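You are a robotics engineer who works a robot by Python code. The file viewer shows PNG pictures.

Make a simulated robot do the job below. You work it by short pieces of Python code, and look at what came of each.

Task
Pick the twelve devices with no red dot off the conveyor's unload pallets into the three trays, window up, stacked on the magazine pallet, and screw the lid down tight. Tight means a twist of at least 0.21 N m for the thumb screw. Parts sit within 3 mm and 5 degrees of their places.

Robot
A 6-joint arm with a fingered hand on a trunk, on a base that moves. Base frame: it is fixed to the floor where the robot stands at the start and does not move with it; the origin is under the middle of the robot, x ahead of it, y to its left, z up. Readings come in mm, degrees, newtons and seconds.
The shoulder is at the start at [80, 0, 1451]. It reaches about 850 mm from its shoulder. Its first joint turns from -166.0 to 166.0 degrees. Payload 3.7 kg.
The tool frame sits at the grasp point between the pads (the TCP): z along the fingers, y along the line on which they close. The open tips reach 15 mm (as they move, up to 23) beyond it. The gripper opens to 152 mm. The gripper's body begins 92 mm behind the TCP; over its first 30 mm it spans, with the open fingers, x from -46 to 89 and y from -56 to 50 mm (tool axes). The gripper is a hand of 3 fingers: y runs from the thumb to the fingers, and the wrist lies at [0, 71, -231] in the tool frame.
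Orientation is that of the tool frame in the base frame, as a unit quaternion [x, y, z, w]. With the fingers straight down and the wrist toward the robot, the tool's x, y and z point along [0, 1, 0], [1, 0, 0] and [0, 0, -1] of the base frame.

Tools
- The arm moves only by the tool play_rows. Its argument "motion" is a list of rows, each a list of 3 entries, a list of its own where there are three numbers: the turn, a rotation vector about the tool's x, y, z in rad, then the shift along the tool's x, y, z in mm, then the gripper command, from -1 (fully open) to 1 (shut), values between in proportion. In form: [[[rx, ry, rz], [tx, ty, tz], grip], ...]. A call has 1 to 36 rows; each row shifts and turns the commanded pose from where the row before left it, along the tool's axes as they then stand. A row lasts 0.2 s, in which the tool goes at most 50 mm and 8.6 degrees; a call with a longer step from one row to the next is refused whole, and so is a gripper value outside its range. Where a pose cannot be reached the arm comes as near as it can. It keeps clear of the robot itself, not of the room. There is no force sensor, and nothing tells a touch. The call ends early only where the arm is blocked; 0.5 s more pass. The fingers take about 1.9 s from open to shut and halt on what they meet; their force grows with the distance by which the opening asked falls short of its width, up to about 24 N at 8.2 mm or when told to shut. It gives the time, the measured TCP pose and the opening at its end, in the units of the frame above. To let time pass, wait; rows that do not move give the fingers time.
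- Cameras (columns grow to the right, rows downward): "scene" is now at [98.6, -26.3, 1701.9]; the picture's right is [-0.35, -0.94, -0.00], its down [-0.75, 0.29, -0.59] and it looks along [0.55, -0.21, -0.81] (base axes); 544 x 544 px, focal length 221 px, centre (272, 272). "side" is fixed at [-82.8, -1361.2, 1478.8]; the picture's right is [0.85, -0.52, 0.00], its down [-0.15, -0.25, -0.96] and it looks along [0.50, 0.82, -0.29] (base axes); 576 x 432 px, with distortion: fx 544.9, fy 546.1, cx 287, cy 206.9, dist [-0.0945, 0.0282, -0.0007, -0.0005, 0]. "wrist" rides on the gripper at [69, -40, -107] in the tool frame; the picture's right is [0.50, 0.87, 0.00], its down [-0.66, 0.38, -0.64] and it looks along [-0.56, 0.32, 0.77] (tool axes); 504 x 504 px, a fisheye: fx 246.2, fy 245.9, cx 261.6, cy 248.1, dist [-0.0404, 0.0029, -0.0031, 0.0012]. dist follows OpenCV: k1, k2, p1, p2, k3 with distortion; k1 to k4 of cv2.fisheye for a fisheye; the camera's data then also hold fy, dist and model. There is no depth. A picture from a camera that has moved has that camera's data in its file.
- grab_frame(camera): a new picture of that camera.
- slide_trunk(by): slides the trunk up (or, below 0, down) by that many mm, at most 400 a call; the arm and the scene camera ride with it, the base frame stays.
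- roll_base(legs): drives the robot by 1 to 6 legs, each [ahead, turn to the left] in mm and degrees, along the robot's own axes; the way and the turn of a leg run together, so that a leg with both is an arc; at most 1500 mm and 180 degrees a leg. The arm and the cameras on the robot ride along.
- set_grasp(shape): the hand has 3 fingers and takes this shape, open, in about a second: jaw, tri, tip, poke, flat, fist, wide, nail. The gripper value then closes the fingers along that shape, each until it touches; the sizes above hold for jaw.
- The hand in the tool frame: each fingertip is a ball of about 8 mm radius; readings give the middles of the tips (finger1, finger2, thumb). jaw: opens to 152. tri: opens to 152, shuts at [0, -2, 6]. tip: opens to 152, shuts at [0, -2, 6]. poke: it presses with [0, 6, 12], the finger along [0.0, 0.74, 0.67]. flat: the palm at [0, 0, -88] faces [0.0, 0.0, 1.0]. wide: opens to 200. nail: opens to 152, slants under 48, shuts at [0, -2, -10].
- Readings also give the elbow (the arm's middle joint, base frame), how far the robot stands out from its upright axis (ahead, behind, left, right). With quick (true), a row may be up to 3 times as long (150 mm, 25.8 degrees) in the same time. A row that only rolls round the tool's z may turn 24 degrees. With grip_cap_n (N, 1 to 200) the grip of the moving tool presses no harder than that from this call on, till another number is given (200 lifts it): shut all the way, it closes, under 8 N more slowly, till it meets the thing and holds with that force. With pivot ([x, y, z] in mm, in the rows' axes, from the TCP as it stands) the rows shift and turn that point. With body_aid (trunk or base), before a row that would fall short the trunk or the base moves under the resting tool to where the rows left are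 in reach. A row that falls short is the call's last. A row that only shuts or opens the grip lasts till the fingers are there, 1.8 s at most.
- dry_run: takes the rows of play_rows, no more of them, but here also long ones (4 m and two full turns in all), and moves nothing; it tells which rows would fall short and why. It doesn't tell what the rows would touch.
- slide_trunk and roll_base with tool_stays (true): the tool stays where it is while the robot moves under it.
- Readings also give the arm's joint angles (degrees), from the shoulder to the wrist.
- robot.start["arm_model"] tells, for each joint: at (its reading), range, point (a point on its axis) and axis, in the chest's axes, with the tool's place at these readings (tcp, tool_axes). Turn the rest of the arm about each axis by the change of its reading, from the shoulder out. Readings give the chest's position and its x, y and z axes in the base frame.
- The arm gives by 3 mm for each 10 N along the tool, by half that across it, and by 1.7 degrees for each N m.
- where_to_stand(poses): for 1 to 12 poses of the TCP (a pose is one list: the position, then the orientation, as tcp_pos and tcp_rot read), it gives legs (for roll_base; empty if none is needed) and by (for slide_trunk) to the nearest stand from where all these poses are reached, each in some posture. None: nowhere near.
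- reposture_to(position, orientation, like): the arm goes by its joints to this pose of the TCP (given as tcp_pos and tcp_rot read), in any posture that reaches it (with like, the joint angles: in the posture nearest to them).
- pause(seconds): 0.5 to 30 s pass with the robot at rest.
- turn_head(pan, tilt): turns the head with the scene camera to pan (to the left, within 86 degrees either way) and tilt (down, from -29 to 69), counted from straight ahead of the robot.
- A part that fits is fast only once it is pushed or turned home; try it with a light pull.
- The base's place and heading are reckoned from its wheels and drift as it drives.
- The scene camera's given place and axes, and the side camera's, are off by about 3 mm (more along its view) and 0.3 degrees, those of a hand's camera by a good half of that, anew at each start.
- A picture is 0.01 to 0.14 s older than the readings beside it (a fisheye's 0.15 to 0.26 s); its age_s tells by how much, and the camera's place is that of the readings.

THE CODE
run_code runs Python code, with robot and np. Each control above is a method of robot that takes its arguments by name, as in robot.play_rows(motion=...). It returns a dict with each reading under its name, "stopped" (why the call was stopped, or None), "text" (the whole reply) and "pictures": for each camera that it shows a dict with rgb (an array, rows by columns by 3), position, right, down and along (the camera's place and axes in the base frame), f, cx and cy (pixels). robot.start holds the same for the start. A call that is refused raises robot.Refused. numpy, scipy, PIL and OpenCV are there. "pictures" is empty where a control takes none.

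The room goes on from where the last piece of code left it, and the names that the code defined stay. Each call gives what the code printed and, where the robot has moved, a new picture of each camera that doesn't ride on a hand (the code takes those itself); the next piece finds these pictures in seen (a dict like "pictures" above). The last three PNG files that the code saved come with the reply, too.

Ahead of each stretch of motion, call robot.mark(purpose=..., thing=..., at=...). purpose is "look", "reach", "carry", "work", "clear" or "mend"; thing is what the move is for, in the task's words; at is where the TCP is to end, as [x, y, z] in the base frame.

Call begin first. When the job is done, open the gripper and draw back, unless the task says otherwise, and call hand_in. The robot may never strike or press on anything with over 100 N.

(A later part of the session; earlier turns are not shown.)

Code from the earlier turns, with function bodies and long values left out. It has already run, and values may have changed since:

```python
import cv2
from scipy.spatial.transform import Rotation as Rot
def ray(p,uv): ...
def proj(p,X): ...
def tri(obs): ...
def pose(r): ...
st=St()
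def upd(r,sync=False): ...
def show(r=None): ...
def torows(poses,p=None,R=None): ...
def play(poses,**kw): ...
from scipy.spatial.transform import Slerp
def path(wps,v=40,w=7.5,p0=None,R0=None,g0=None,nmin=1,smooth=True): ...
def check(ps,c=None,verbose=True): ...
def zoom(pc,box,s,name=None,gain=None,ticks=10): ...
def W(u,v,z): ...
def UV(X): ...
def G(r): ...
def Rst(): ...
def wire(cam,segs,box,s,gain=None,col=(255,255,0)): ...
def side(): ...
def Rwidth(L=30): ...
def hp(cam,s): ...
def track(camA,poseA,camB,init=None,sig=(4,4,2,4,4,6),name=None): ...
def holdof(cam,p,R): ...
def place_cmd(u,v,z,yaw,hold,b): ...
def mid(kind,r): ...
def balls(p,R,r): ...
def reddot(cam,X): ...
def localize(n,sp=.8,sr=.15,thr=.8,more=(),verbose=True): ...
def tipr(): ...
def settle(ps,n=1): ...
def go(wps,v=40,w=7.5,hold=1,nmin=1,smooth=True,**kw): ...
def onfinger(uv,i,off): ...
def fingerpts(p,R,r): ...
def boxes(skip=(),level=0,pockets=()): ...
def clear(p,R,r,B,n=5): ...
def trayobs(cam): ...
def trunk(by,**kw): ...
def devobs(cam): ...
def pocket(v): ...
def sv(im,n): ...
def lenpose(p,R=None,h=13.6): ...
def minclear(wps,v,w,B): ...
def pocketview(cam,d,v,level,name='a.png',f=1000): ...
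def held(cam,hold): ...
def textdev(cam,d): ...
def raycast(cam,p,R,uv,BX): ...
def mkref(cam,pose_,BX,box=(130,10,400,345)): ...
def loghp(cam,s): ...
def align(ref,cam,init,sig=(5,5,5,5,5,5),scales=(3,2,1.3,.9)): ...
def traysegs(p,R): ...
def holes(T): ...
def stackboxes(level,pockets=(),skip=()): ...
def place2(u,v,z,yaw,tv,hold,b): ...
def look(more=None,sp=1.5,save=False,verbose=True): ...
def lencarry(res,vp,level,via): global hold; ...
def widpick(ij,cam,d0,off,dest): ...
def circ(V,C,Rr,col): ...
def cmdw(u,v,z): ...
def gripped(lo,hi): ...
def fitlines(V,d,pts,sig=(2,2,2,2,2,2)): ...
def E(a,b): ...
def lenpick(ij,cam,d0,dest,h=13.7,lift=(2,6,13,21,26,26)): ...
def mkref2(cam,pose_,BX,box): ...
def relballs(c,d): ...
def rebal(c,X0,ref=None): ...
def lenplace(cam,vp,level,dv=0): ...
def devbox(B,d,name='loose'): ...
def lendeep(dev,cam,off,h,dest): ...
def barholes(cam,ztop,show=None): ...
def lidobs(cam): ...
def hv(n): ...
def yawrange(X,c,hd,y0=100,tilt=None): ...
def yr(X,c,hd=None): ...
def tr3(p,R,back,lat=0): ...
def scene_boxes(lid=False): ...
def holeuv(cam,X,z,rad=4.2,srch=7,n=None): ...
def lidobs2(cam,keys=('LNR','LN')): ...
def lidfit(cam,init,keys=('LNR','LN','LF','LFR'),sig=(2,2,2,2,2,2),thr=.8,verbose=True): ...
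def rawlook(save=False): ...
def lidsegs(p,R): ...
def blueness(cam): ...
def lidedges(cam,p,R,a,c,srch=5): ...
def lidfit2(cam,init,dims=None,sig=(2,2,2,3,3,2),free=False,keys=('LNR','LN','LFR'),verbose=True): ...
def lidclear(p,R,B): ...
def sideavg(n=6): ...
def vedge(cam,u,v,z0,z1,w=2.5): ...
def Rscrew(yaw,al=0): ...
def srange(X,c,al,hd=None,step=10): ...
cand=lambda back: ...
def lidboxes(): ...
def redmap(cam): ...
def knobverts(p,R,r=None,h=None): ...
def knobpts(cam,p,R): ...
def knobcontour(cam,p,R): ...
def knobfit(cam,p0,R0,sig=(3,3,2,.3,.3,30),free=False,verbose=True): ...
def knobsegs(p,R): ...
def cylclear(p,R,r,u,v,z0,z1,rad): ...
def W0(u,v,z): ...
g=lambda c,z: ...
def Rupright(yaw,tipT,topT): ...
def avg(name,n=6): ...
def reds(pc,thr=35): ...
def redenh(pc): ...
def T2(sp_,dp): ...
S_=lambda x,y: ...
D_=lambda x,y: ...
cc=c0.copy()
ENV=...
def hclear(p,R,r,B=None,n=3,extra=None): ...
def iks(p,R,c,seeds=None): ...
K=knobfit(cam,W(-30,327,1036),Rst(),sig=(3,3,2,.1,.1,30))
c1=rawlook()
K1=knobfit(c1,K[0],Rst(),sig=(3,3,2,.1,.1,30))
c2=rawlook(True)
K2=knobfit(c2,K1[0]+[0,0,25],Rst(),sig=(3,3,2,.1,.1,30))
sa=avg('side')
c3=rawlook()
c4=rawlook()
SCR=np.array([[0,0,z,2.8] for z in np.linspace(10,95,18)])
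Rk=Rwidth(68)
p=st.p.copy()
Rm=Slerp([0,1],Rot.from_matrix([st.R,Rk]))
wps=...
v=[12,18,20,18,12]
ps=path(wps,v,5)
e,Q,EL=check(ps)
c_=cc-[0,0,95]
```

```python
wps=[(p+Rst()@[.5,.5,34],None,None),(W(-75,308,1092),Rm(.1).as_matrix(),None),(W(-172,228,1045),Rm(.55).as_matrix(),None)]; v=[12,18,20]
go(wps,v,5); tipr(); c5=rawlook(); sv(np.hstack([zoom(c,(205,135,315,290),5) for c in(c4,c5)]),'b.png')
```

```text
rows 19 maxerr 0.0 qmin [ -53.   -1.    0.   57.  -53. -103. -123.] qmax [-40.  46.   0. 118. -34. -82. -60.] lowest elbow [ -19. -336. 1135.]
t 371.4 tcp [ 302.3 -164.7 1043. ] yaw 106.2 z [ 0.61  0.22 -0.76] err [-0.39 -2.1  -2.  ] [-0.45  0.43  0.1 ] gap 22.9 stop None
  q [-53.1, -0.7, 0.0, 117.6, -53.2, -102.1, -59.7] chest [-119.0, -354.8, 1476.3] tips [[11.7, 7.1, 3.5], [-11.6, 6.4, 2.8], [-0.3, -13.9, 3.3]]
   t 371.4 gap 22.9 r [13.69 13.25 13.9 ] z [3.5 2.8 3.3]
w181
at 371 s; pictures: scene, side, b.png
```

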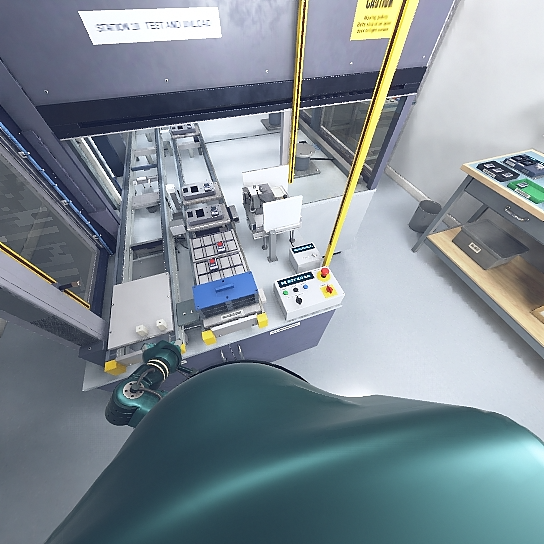

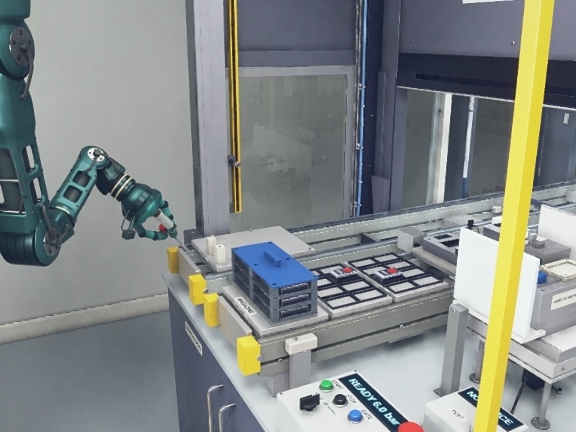

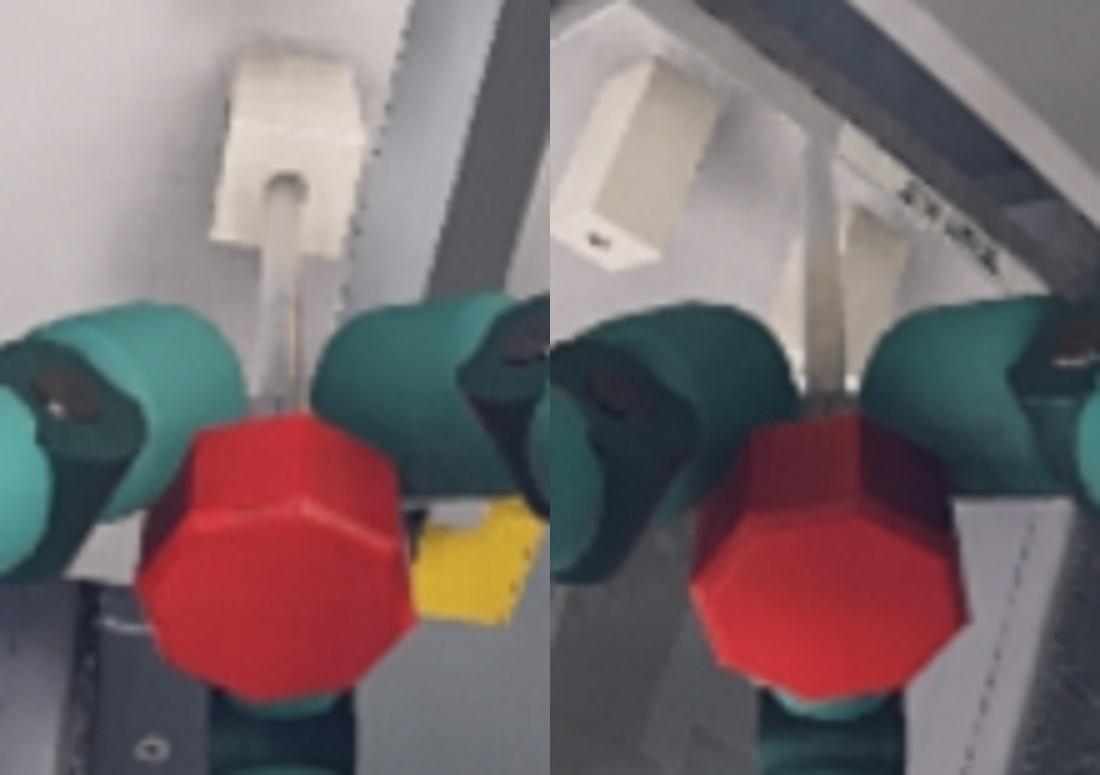

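```python
wps=[(W(-202,180,945),Rm(.9).as_matrix(),None),(W(-200,172,915),Rk,None)]; v=[18,12]
ps=path(wps,v,5); print([hclear(p_,R_,14,n=1,extra=SCR)[0][0] for p_,R_,g_ in ps])
go(wps,v,5,hold=0); tipr(); c6=rawlook(True); sv(np.hstack([zoom(c,(205,135,315,290),5) for c in(c5,c6)]),'b.png')
```

```text
[55.3, 48.5, 42.1, 36.8, 27.8, 19.1, 13.9, 16.0, 23.0, 29.9, 35.1, 37.7]
rows 12 maxerr 0.0 qmin [ -66.  -10.    0.   80.  -55. -102.  -56.] qmax [-54.  -2.   0. 118. -50. -98.  32.] lowest elbow [ -39. -358. 1133.]
t 374.3 tcp [ 269.5 -217.3  911.7] yaw 72.4 z [ 0.92 -0.08 -0.38] err [-0.29 -1.43 -3.3 ] [-0.18  0.51 -0.01] gap 22.8 stop None
  q [-66.0, -5.1, 0.0, 80.6, -49.5, -97.8, 31.9] chest [-119.0, -354.8, 1476.3] tips [[11.7, 7.1, 3.5], [-11.6, 6.4, 2.8], [-0.3, -13.9, 3.3]]
   t 374.3 gap 22.8 r [13.69 13.25 13.9 ] z [3.5 2.8 3.3]
w182
at 374 s; pictures: scene, side, w182.png, b.png
```

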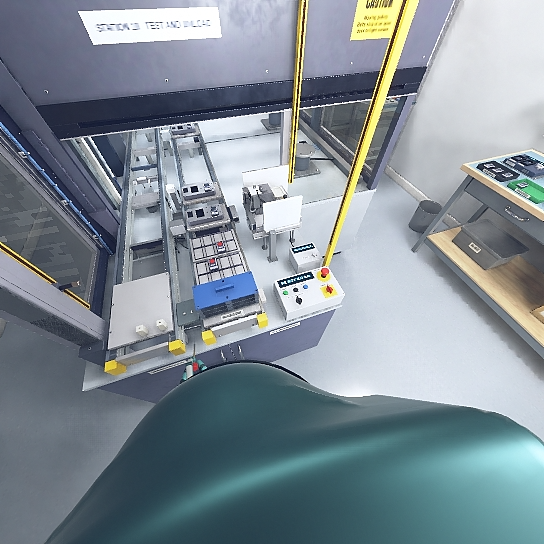

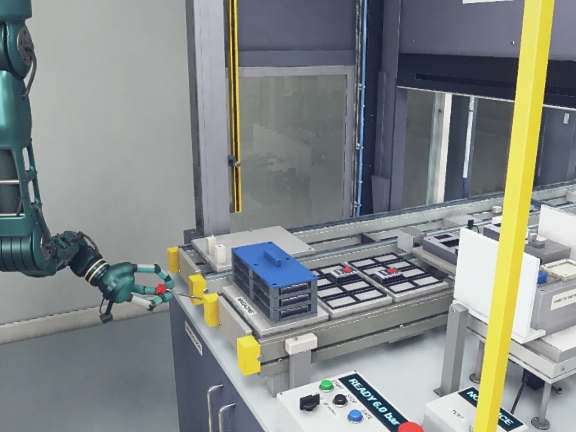

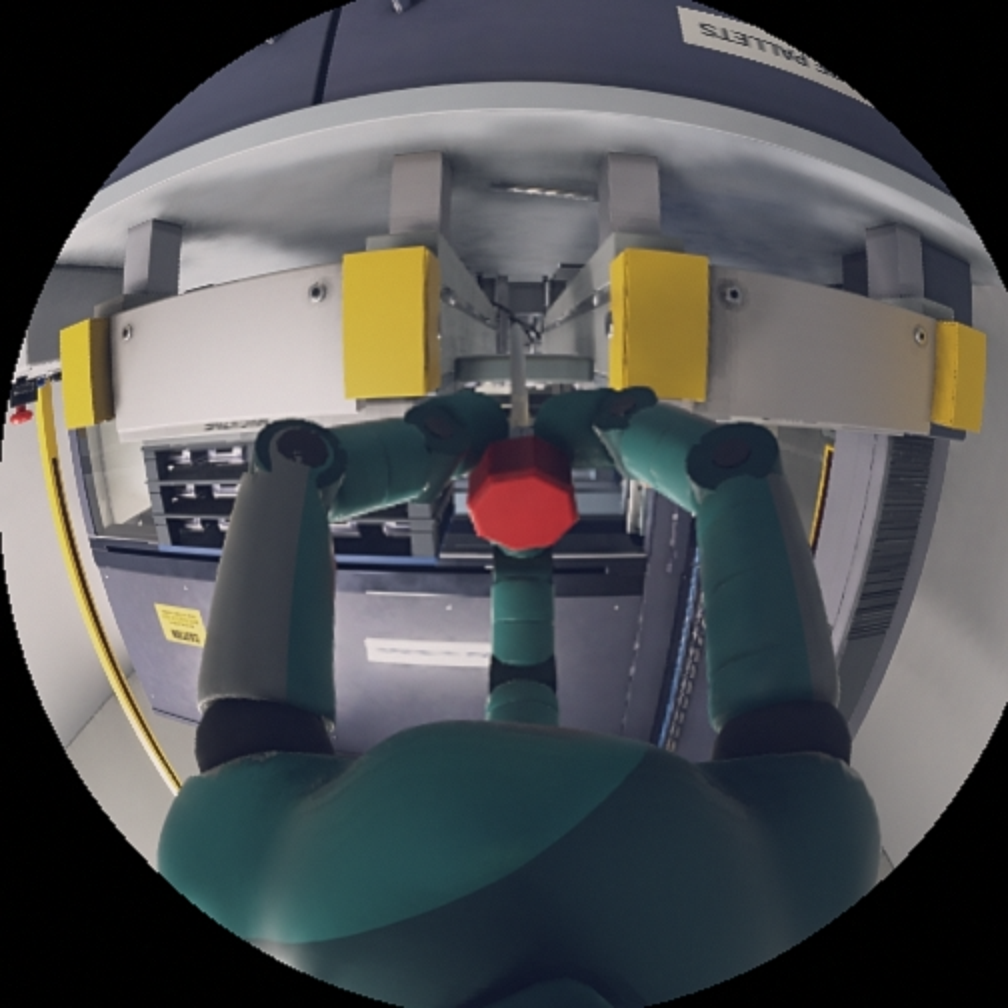

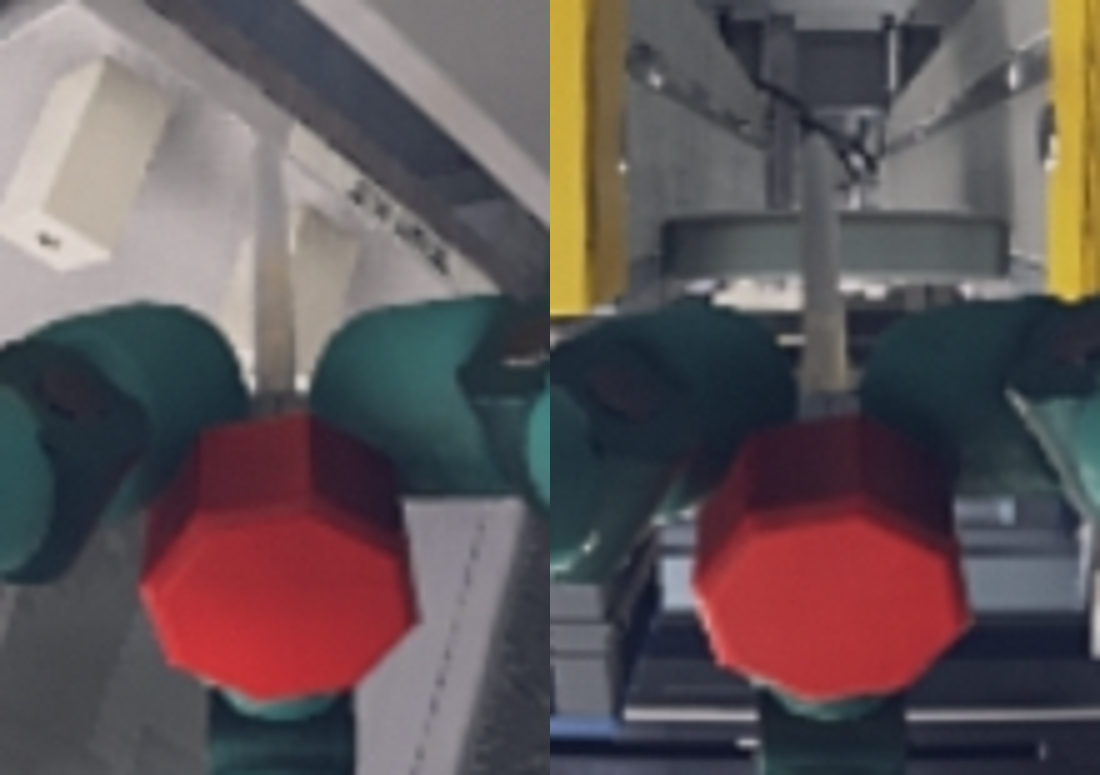

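```python
import inspect
show(); print(st.r['text'][:1500])
c7=rawlook(); sv(cv2.resize(c7['rgb'],None,fx=2,fy=2,interpolation=cv2.INTER_CUBIC),'a')
sc=avg('scene',4); sv(cv2.resize(sc['rgb'],None,fx=2,fy=2,interpolation=cv2.INTER_CUBIC),'b')
sd=side(); sv(cv2.resize(sd['rgb'],None,fx=2,fy=2,interpolation=cv2.INTER_CUBIC),'c')
print(UV(st.p),UV(pose(st.r)[0])); print(SCR)
```

```text
t 374.3 tcp [ 269.5 -217.3  911.7] yaw 72.4 z [ 0.92 -0.08 -0.38] err [-0.29 -1.43 -3.3 ] [-0.18  0.51 -0.01] gap 22.8 stop None
  q [-66.0, -5.1, 0.0, 80.6, -49.5, -97.8, 31.9] chest [-119.0, -354.8, 1476.3] tips [[11.7, 7.1, 3.5], [-11.6, 6.4, 2.8], [-0.3, -13.9, 3.3]]
time_s: 374.3
tcp_pos: [269.5, -217.3, 911.7]
tcp_rot: [0.25, 0.793, 0.118, 0.543]
finger_gap: 22.8
shape: jaw
fingertips: [[11.7, 7.1, 3.5], [-11.6, 6.4, 2.8], [-0.3, -13.9, 3.3]]
joint angles: [-66.0, -5.1, 0.0, 80.6, -49.5, -97.8, 31.9]
elbow: [-35.0, -354.9, 1130.7]
joints allow a turn about the tool's z of: [130.0, -210.0]
trunk travel left (down, up): [-836.0, 4.0]
robot x, y, heading: [-119.1, -353.7, -3.3]
stands out: [397.0, 268.0, 304.0, 304.0]
chest position: [-119.0, -354.8, 1476.3]
chest axes: [[0.9982, -0.0608, -0.0001], [0.0608, 0.9982, -0.0001], [0.0001, 0.0001, 1.0]]
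head pan, tilt: [-20.7, 53.8]
w183
[-200.  172.  915.] [-200.16  170.55  911.7 ]
[[ 0.   0.  10.   2.8]
 [ 0.   0.  15.   2.8]
 [ 0.   0.  20.   2.8]
 [ 0.   0.  25.   2.8]
 [ 0.   0.  30.   2.8]
 [ 0.   0.  35.   2.8]
 [ 0.   0.  40.   2.8]
 [ 0.   0.  45.   2.8]
 [ 0.   0.  50.   2.8]
 [ 0.   0.  55.   2.8]
 [ 0.   0.  60.   2.8]
 [ 0.   0.  65.   2.8]
 [ 0.   0.  70.   2.8]
 [ 0.   0.  75.   2.8]
 [ 0.   0.  80.   2.8]
 [ 0.   0.  85.   2.8]
 [ 0.   0.  90.   2.8]
 [ 0.   0.  95.   2.8]]
at 374 s; pictures: a.png, b.png, c.png
```

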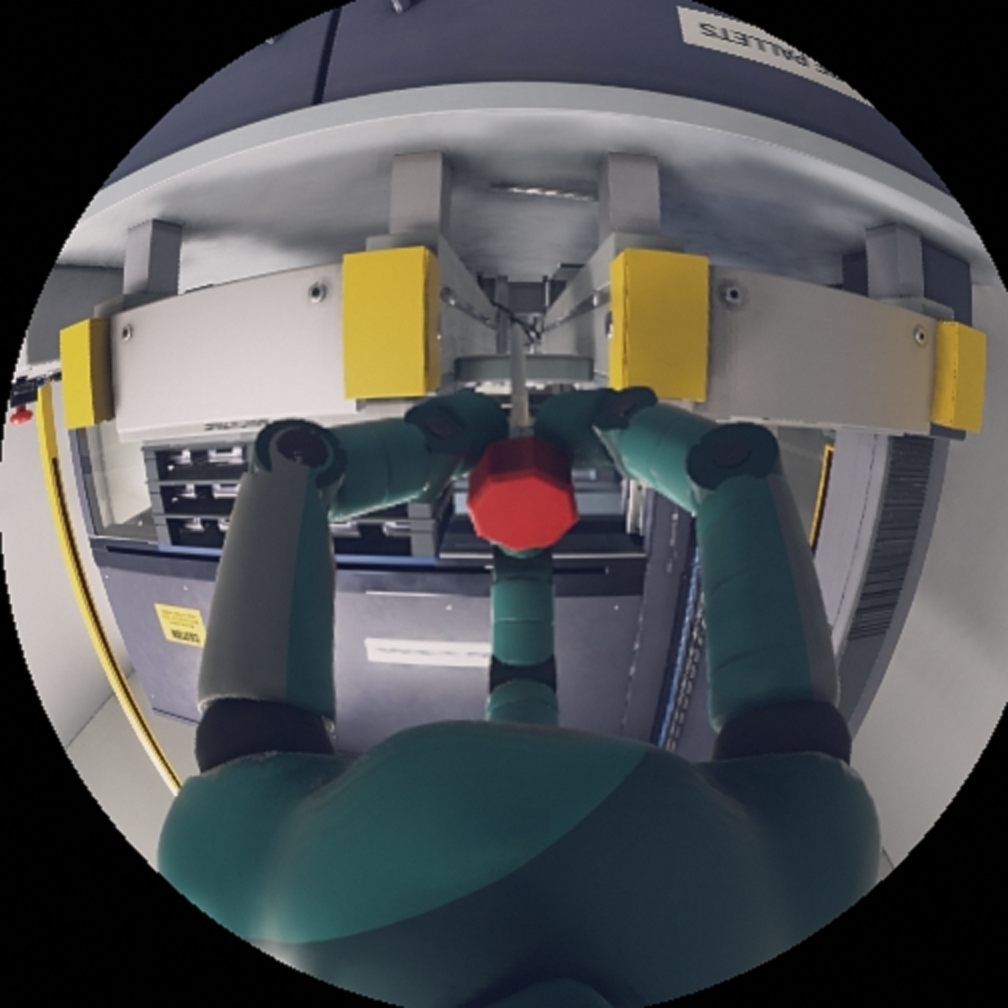

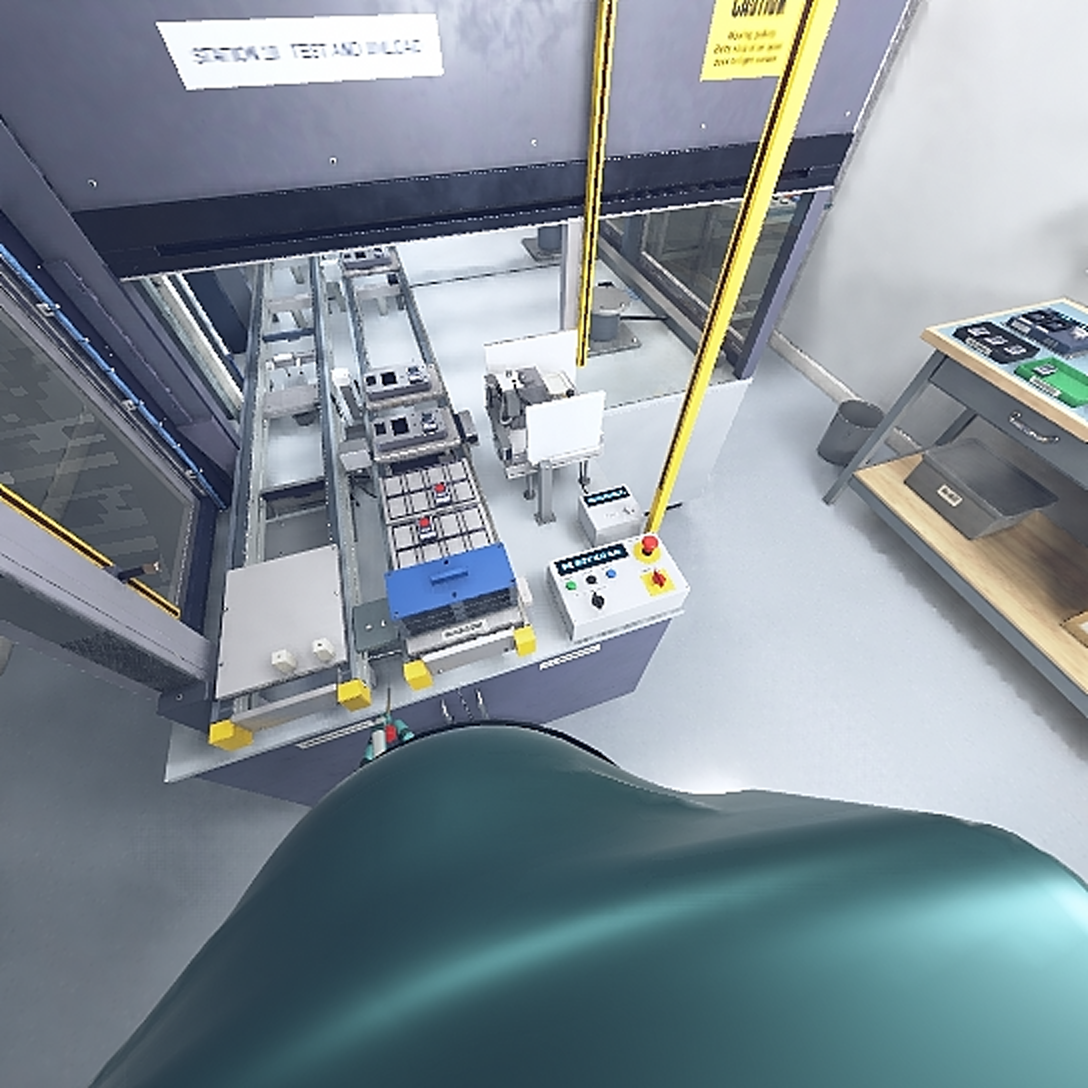

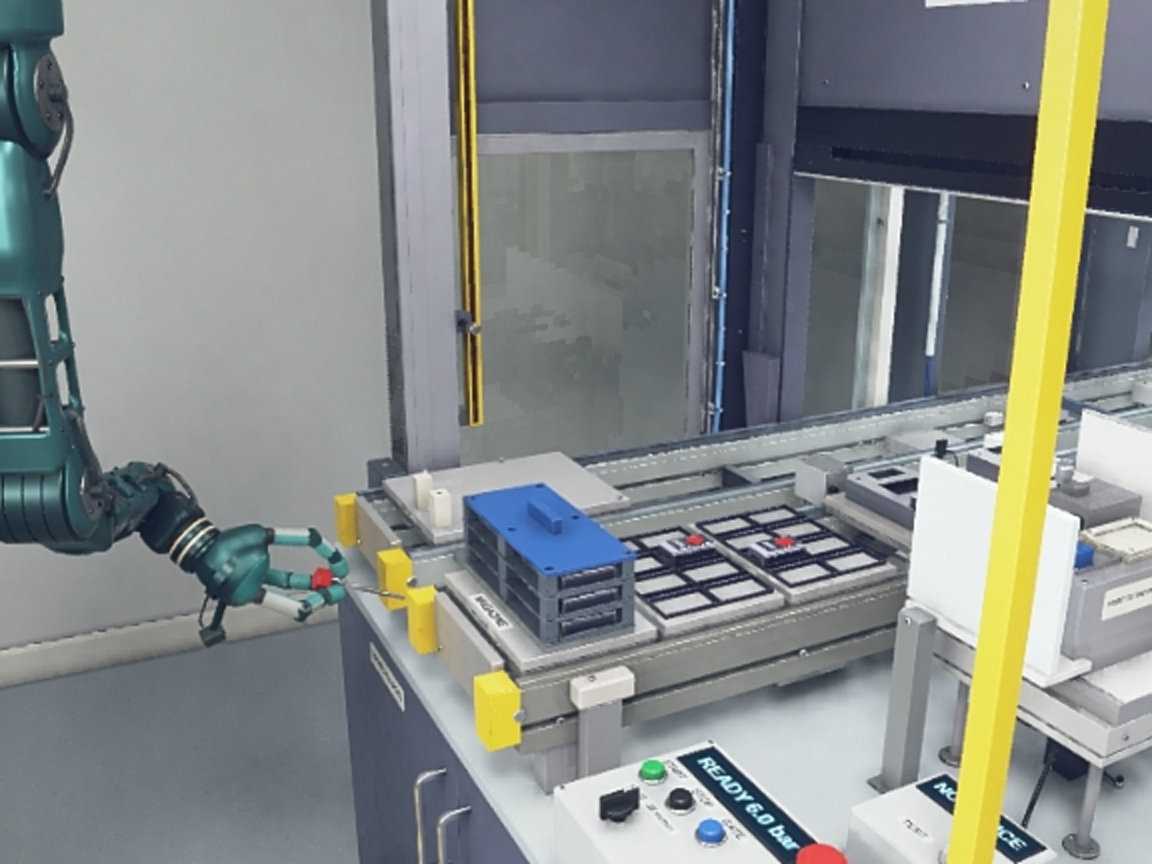

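```python
for z in (915,870,820): print(z,hclear(W(-200,171,z-3),Rk,13.6,n=3,extra=SCR))
robot.mark(purpose='mend',thing='dropped thumb screw',at=W(-200,172,820).tolist())
r=trunk(-95)
c8=rawlook()
def boxsegs(lo,hi):
    C=np.array([[W(u,v,z) for z in(lo[2],hi[2])] for u in(lo[0],hi[0]) for v in(lo[1],hi[1])]).reshape(2,2,2,3); S=[]
    for a in(0,1):
        for b in(0,1): S+=[(C[0,a,b],C[1,a,b]),(C[a,0,b],C[a,1,b]),(C[a,b,0],C[a,b,1])]
    return S
S=sum([boxsegs(*ENV[k]) for k in('capL','capR','legL','legR')],[])+[(W(-110,0,751),W(-110,340,751)),(W(18.5,146,754),W(24,254,764))]
sv(wire(c8,S,np.array([100,0,420,300]),4),'a'); sv(zoom(c8,(100,0,420,300),4),'b')
```

```text
915 [(38.7, 'capL', 6, 0.0), (38.9, 'capR', 6, 0.0), (43.7, 'railL', 6, 0.0)]
870 [(38.7, 'capL', 6, 0.0), (38.9, 'capR', 6, 0.0), (43.7, 'railL', 6, 0.0)]
820 [(27.7, 'bench', 6, 0.0), (52.9, 'railL', 6, 0.0), (53.2, 'railR', 6, 0.0)]
trunk -95.0 [-741.0, 99.0]
t 376.0 tcp [ 271.  -217.5  819.5] yaw 72.4 z [ 0.92 -0.08 -0.39] err [ 1.21 -1.63 -0.5 ] [-0.16  0.66  0.03] gap 22.3 stop None
  q [-65.8, -5.1, 0.0, 81.0, -49.6, -97.8, 31.4] chest [-117.9, -355.1, 1381.0] tips [[11.7, 7.1, 3.5], [-11.6, 6.4, 2.8], [-0.3, -13.9, 3.3]]
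w184
at 376 s; pictures: scene, side, a.png, b.png
```

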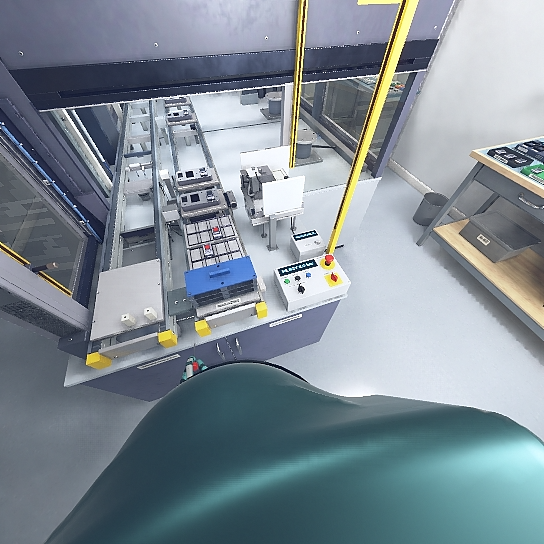

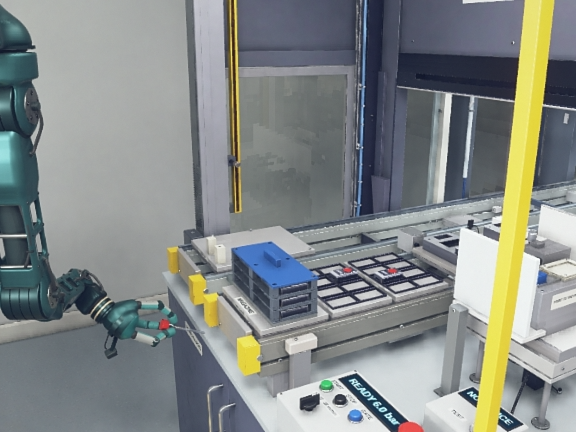

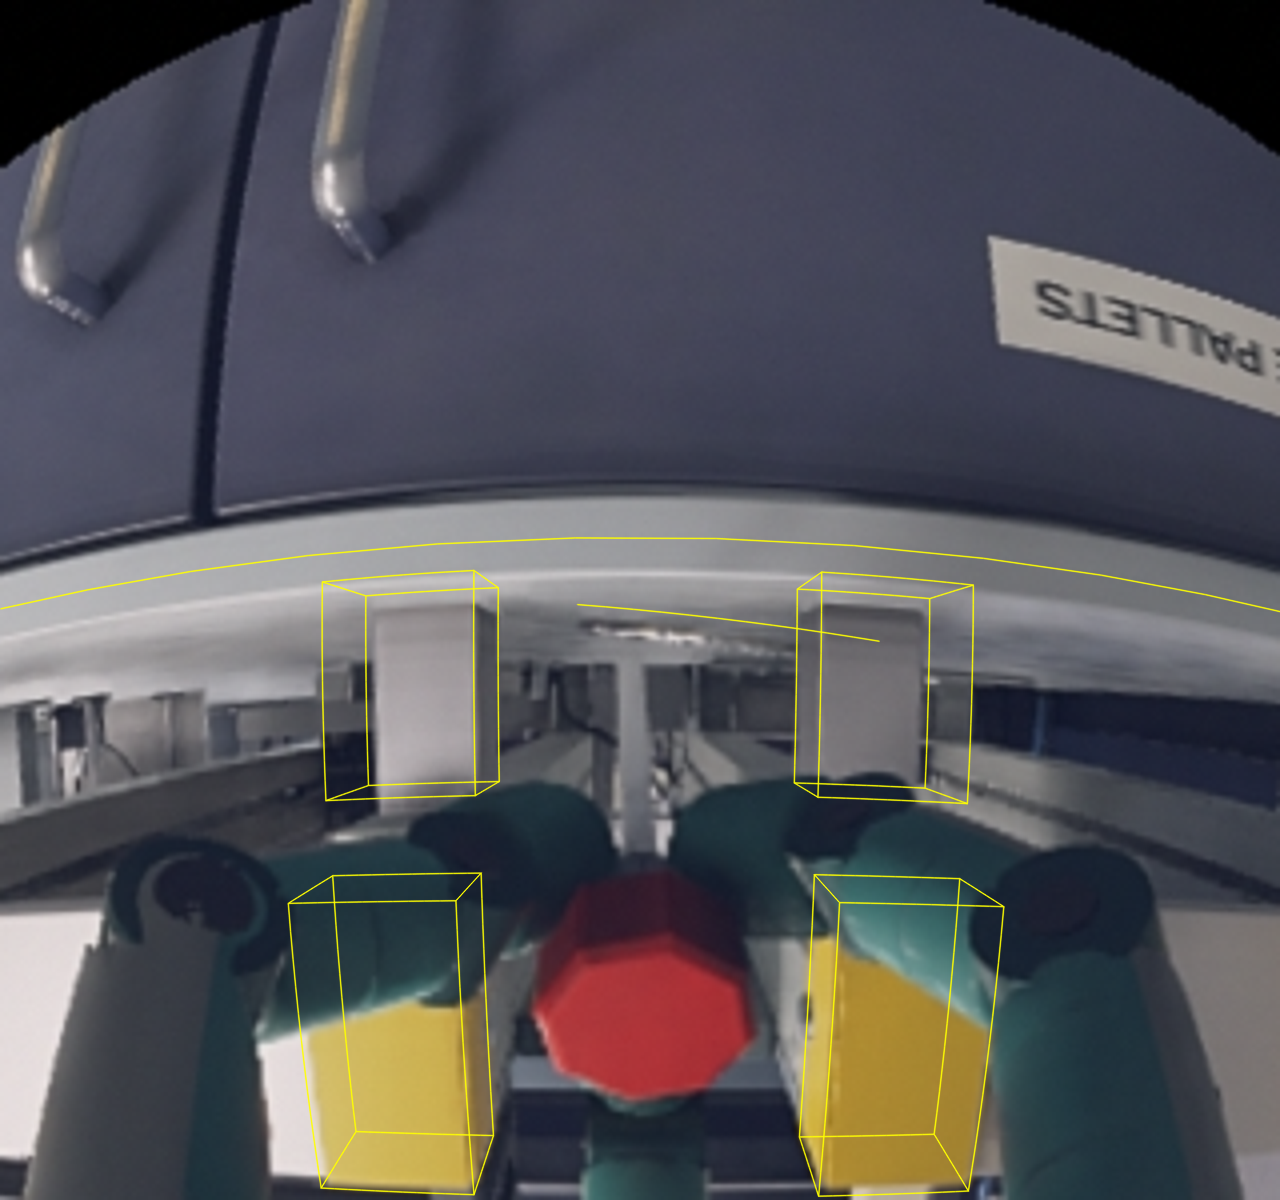

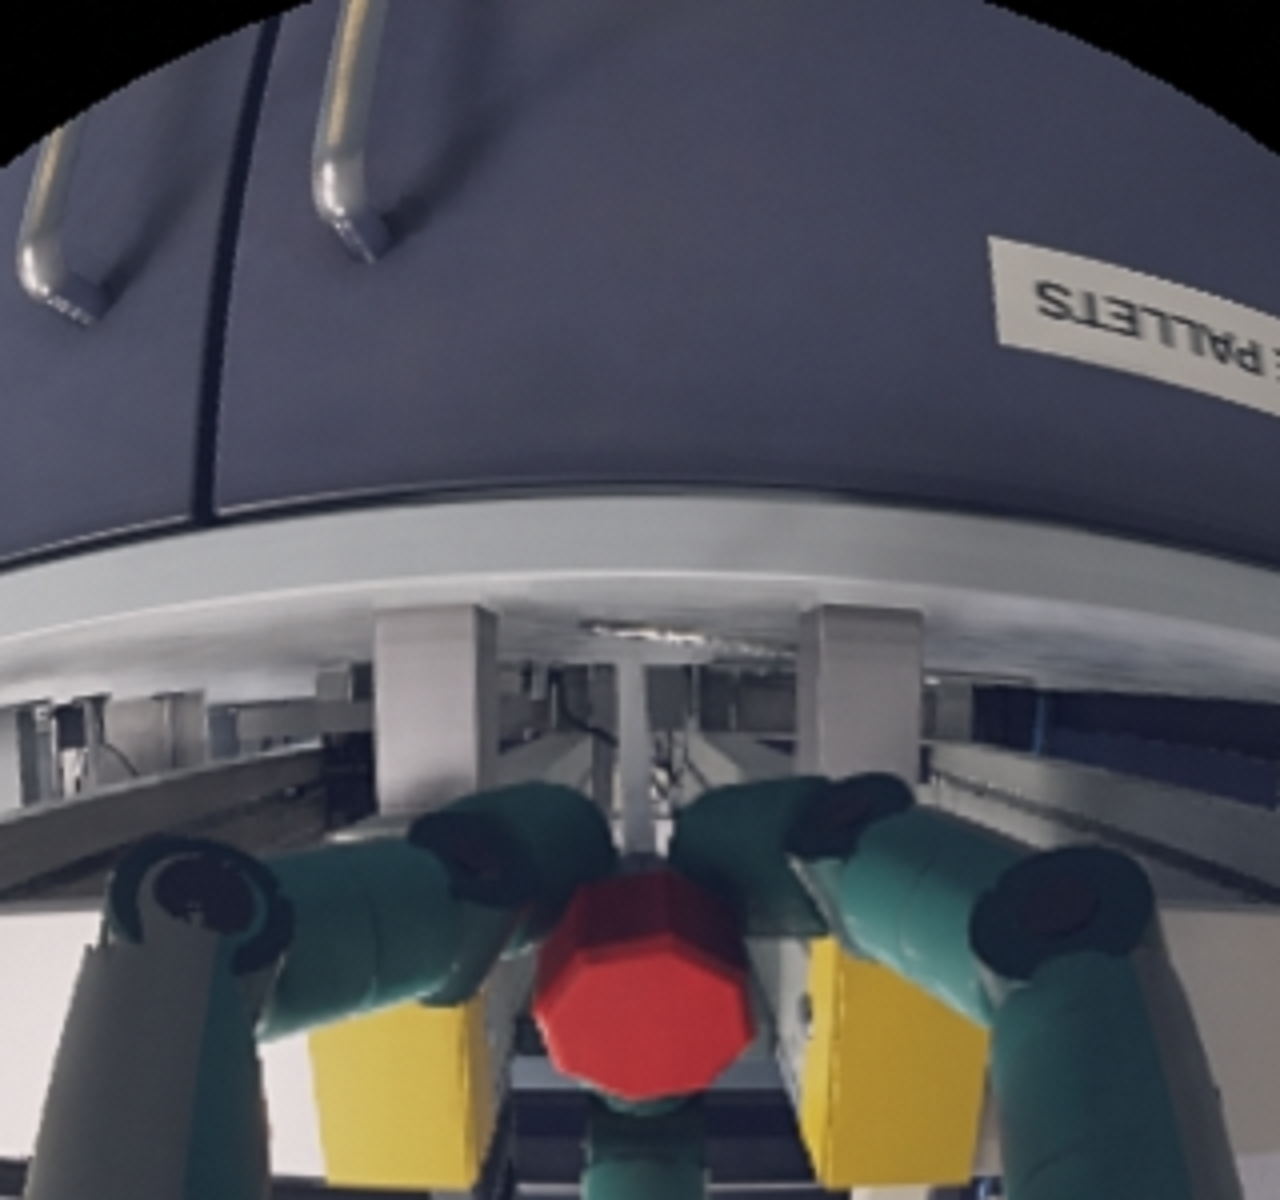

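```python
c8=rawlook(); c8['rgb']=avg('wrist',6)['rgb']
def gridz(cam,box,s,gain=None):
    im=zoom(cam,box,s,gain=gain).copy()
    for x in range((box[0]+9)//10*10,box[2],10):
        c=int((x+.5-box[0])*s); cv2.line(im,(c,0),(c,10),(255,255,0),1); cv2.putText(im,str(x),(c-12,24),0,.4,(255,255,0),1)
    for y in range((box[1]+9)//10*10,box[3],10):
        c=int((y+.5-box[1])*s); cv2.line(im,(0,c),(10,c),(255,255,0),1); cv2.putText(im,str(y),(12,c+4),0,.4,(255,255,0),1)
    return im
sv(gridz(c7,(185,35,345,135),8),'a'); sv(gridz(c8,(185,115,345,215),8),'b')
print(UV(c7['position']),UV(c8['position']))
```

```text
w185
[-330.22  170.81  879.54] [-328.79  170.65  787.69]
at 376 s; pictures: a.png, b.png
```

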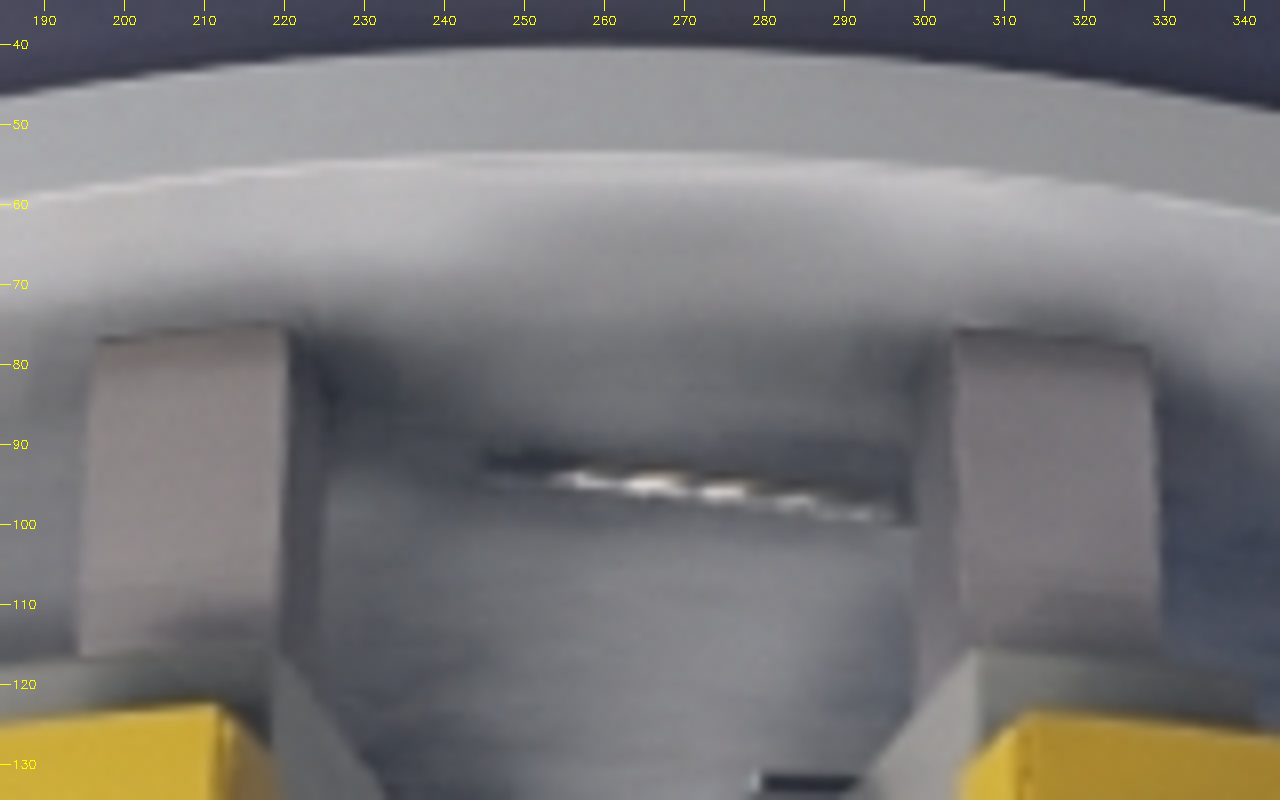

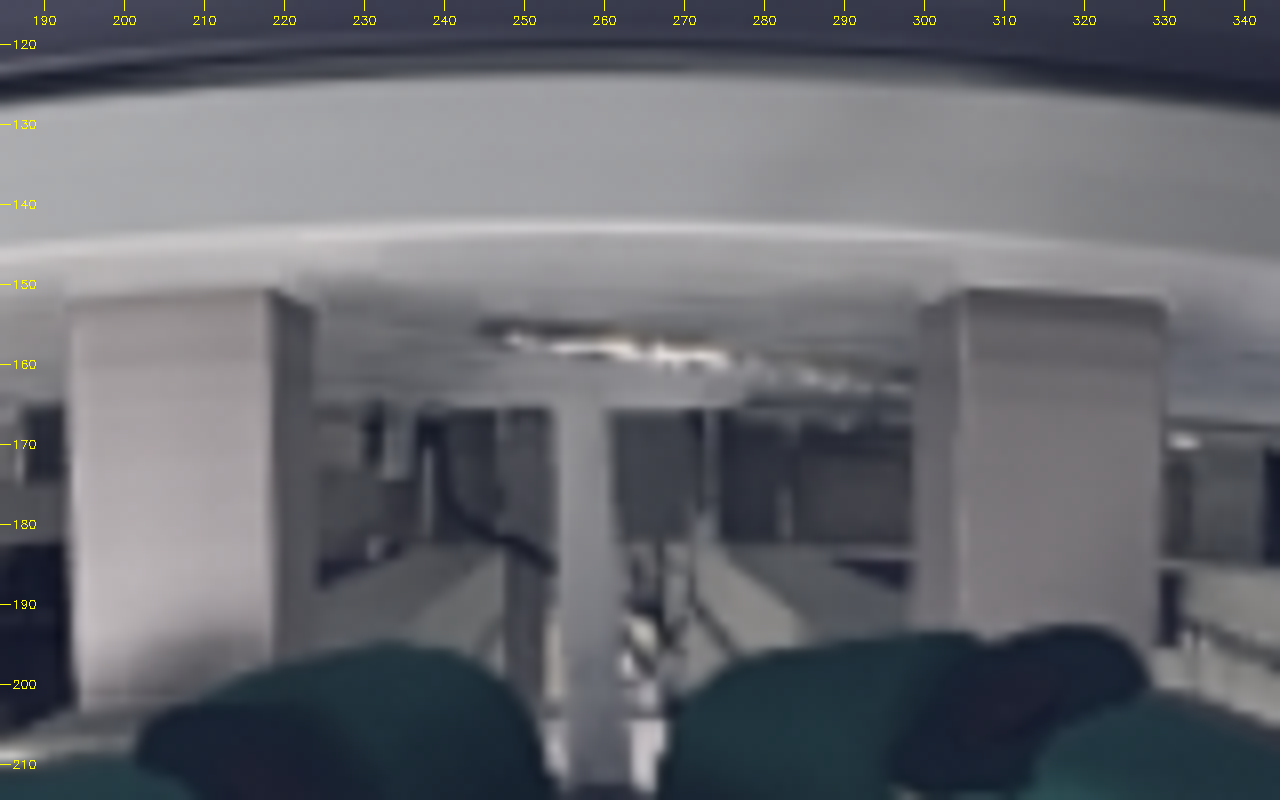

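```python
for n,a,b in [('legR front outer',(196.5,77),(193,152.5)),('legR front inner',(220.5,75),(219,150.5)),('legR rear inner',(225.5,85),(224,153.5)),('legL front inner',(303.5,75.5),(304.5,150.5)),('legL front outer',(328,77.5),(330,152)),('legL rear inner',(298.5,85.5),(299,153.5)),('tip',(244.5,92.8),(244.3,155.7)),('shaft@leg',(298.5,98),(298.7,163.3)),('edge',(261,53.5),(261,142)),('edge low',(261,40),(261,123.3))]:
    X,e=tri([(c7,a),(c8,b)]); print(n,UV(X).round(1),e)
sv(gridz(c7,(160,110,370,215),6),'a'); sv(gridz(c8,(160,215,370,320),6),'b')
```

```text
legR front outer [-68.   97.3 761.9] [array([-0.2,  0. ]), array([ 0.2, -0. ])]
legR front inner [-64.8 124.8 761.1] [array([ 0.4, -0. ]), array([-0.4,  0. ])]
legR rear inner [-30.6 125.4 761.7] [array([ 0.1, -0. ]), array([-0.1,  0. ])]
legL front inner [-63.  217.  760.4] [array([-0.2, -0. ]), array([0.2, 0. ])]
legL front outer [-64.9 245.1 760.2] [array([-0.1, -0. ]), array([0.1, 0. ])]
legL rear inner [-28.4 216.2 761. ] [array([-0.1, -0. ]), array([0.1, 0. ])]
tip [  3.2 147.3 762.5] [array([ 0.3, -0. ]), array([-0.3,  0. ])]
shaft@leg [ -7.1 219.1 772.3] [array([-0.1, -0. ]), array([0.1, 0. ])]
edge [-113.5  169.9  759.1] [array([ 0.3, -0. ]), array([-0.3,  0. ])]
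edge low [-114.1  169.8  741.9] [array([ 0.3, -0. ]), array([-0.3,  0. ])]
at 376 s; pictures: a.png, b.png
```

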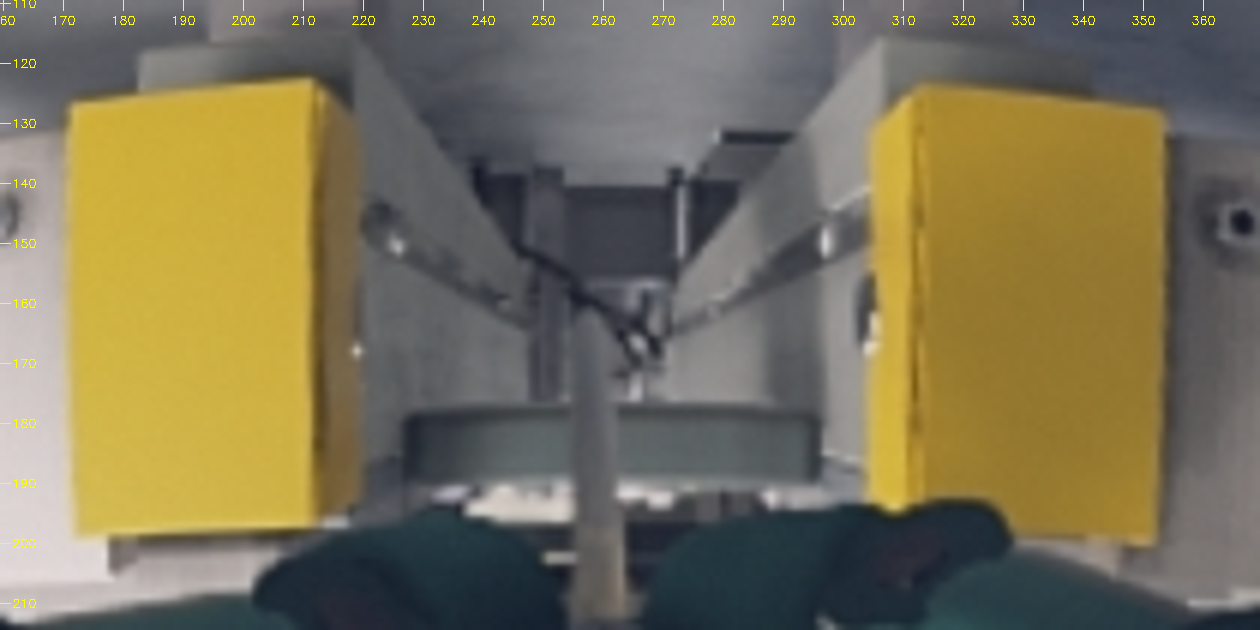

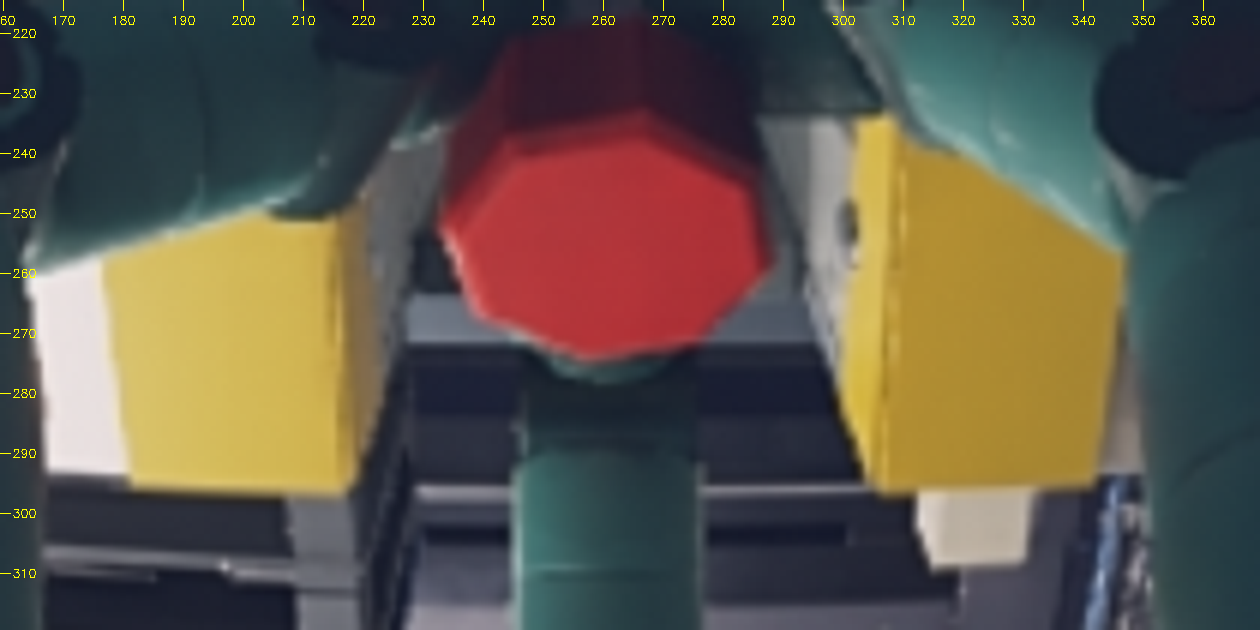

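```python
def onu(cam,uv,u):
    d=Rst().T@ray(cam,uv)[0]; o=UV(cam['position']); return o+d*(u-o[0])/d[0]
for n,a,b in [('capR top inner',(211.5,197.3),(216,297)),('capR top outer',(172,198.5),(181.3,295.5)),('capL top outer',(352.3,200.2),(342,295.5)),('plate bottom',(262,177.3),(262,263.5)),('plate top',(262,189.5),(262,271.7))]:
    X,e=tri([(c7,a),(c8,b)]); print(n,UV(X).round(1),e)
for u in(-122,-118):
    print(u,[onu(c7,p,u).round(1) for p in[(212,122.5),(312.5,123.5),(171.5,126.5),(353.5,127.5)]])
print([onu(c7,p,-89).round(1) for p in[(218.7,115.7),(306.5,115.5),(219.3,128),(305,128)]])
# held tip
t=c8['tool']
for L in(93,95,97,99):
    print(L,proj(c8,t[0]+t[1]@[0,0,L]).round(1))
d=t[1].T@ray(c8,(257,163.5))[0]; o=t[1].T@(c8['position']-t[0]); print([ (o+d*(L-o[2])/d[2]).round(1) for L in(95,97,99)])
d=t[1].T@ray(c7,(257.7,160.5))[0]; t7=c7['tool']; d=t7[1].T@ray(c7,(257.7,160.5))[0]; print([ (o+d*(L-o[2])/d[2]).round(1) for L in(95,97,99)])
sv(gridz(c8,(235,145,285,195),16,gain=(60,200)),'a'); sv(gridz(c7,(235,145,285,195),16,gain=(40,200)),'b')
```

```text
capR top inner [-127.2  128.7  899.1] [array([-0.3,  0. ]), array([ 0.3, -0. ])]
capR top outer [-128.1   93.8  898.7] [array([ 0.2, -0. ]), array([-0.2,  0. ])]
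capL top outer [-125.1  250.3  899.6] [array([-0.2, -0. ]), array([0.2, 0. ])]
plate bottom [-77.8 171.5 883.7] [array([ 0.3, -0. ]), array([-0.2,  0. ])]
plate top [-69.5 171.6 896.9] [array([ 0.3, -0. ]), array([-0.2,  0. ])]
-122 [array([-122. ,  128.5,  833.5]), array([-122. ,  213.8,  833.9]), array([-122. ,   91.4,  833.3]), array([-122. ,  251.5,  833.2])]
-118 [array([-118. ,  127.7,  832.6]), array([-118. ,  214.6,  833. ]), array([-118. ,   89.8,  832.5]), array([-118. ,  253. ,  832.4])]
[array([-89. , 128.4, 819.3]), array([-89. , 214.6, 818.5]), array([-89. , 129.2, 832.5]), array([-89., 213., 832.])]
93 [[261.1 169.5]]
95 [[261.2 168.7]]
97 [[261.2 167.8]]
99 [[261.2 167.1]]
[array([ 2.5, -5.6, 95. ]), array([ 1.8, -5.2, 97. ]), array([ 1.2, -4.9, 99. ])]
[array([ 5.2, -6.5, 95. ]), array([ 4.6, -6.1, 97. ]), array([ 4. , -5.8, 99. ])]
at 376 s; pictures: a.png, b.png
```

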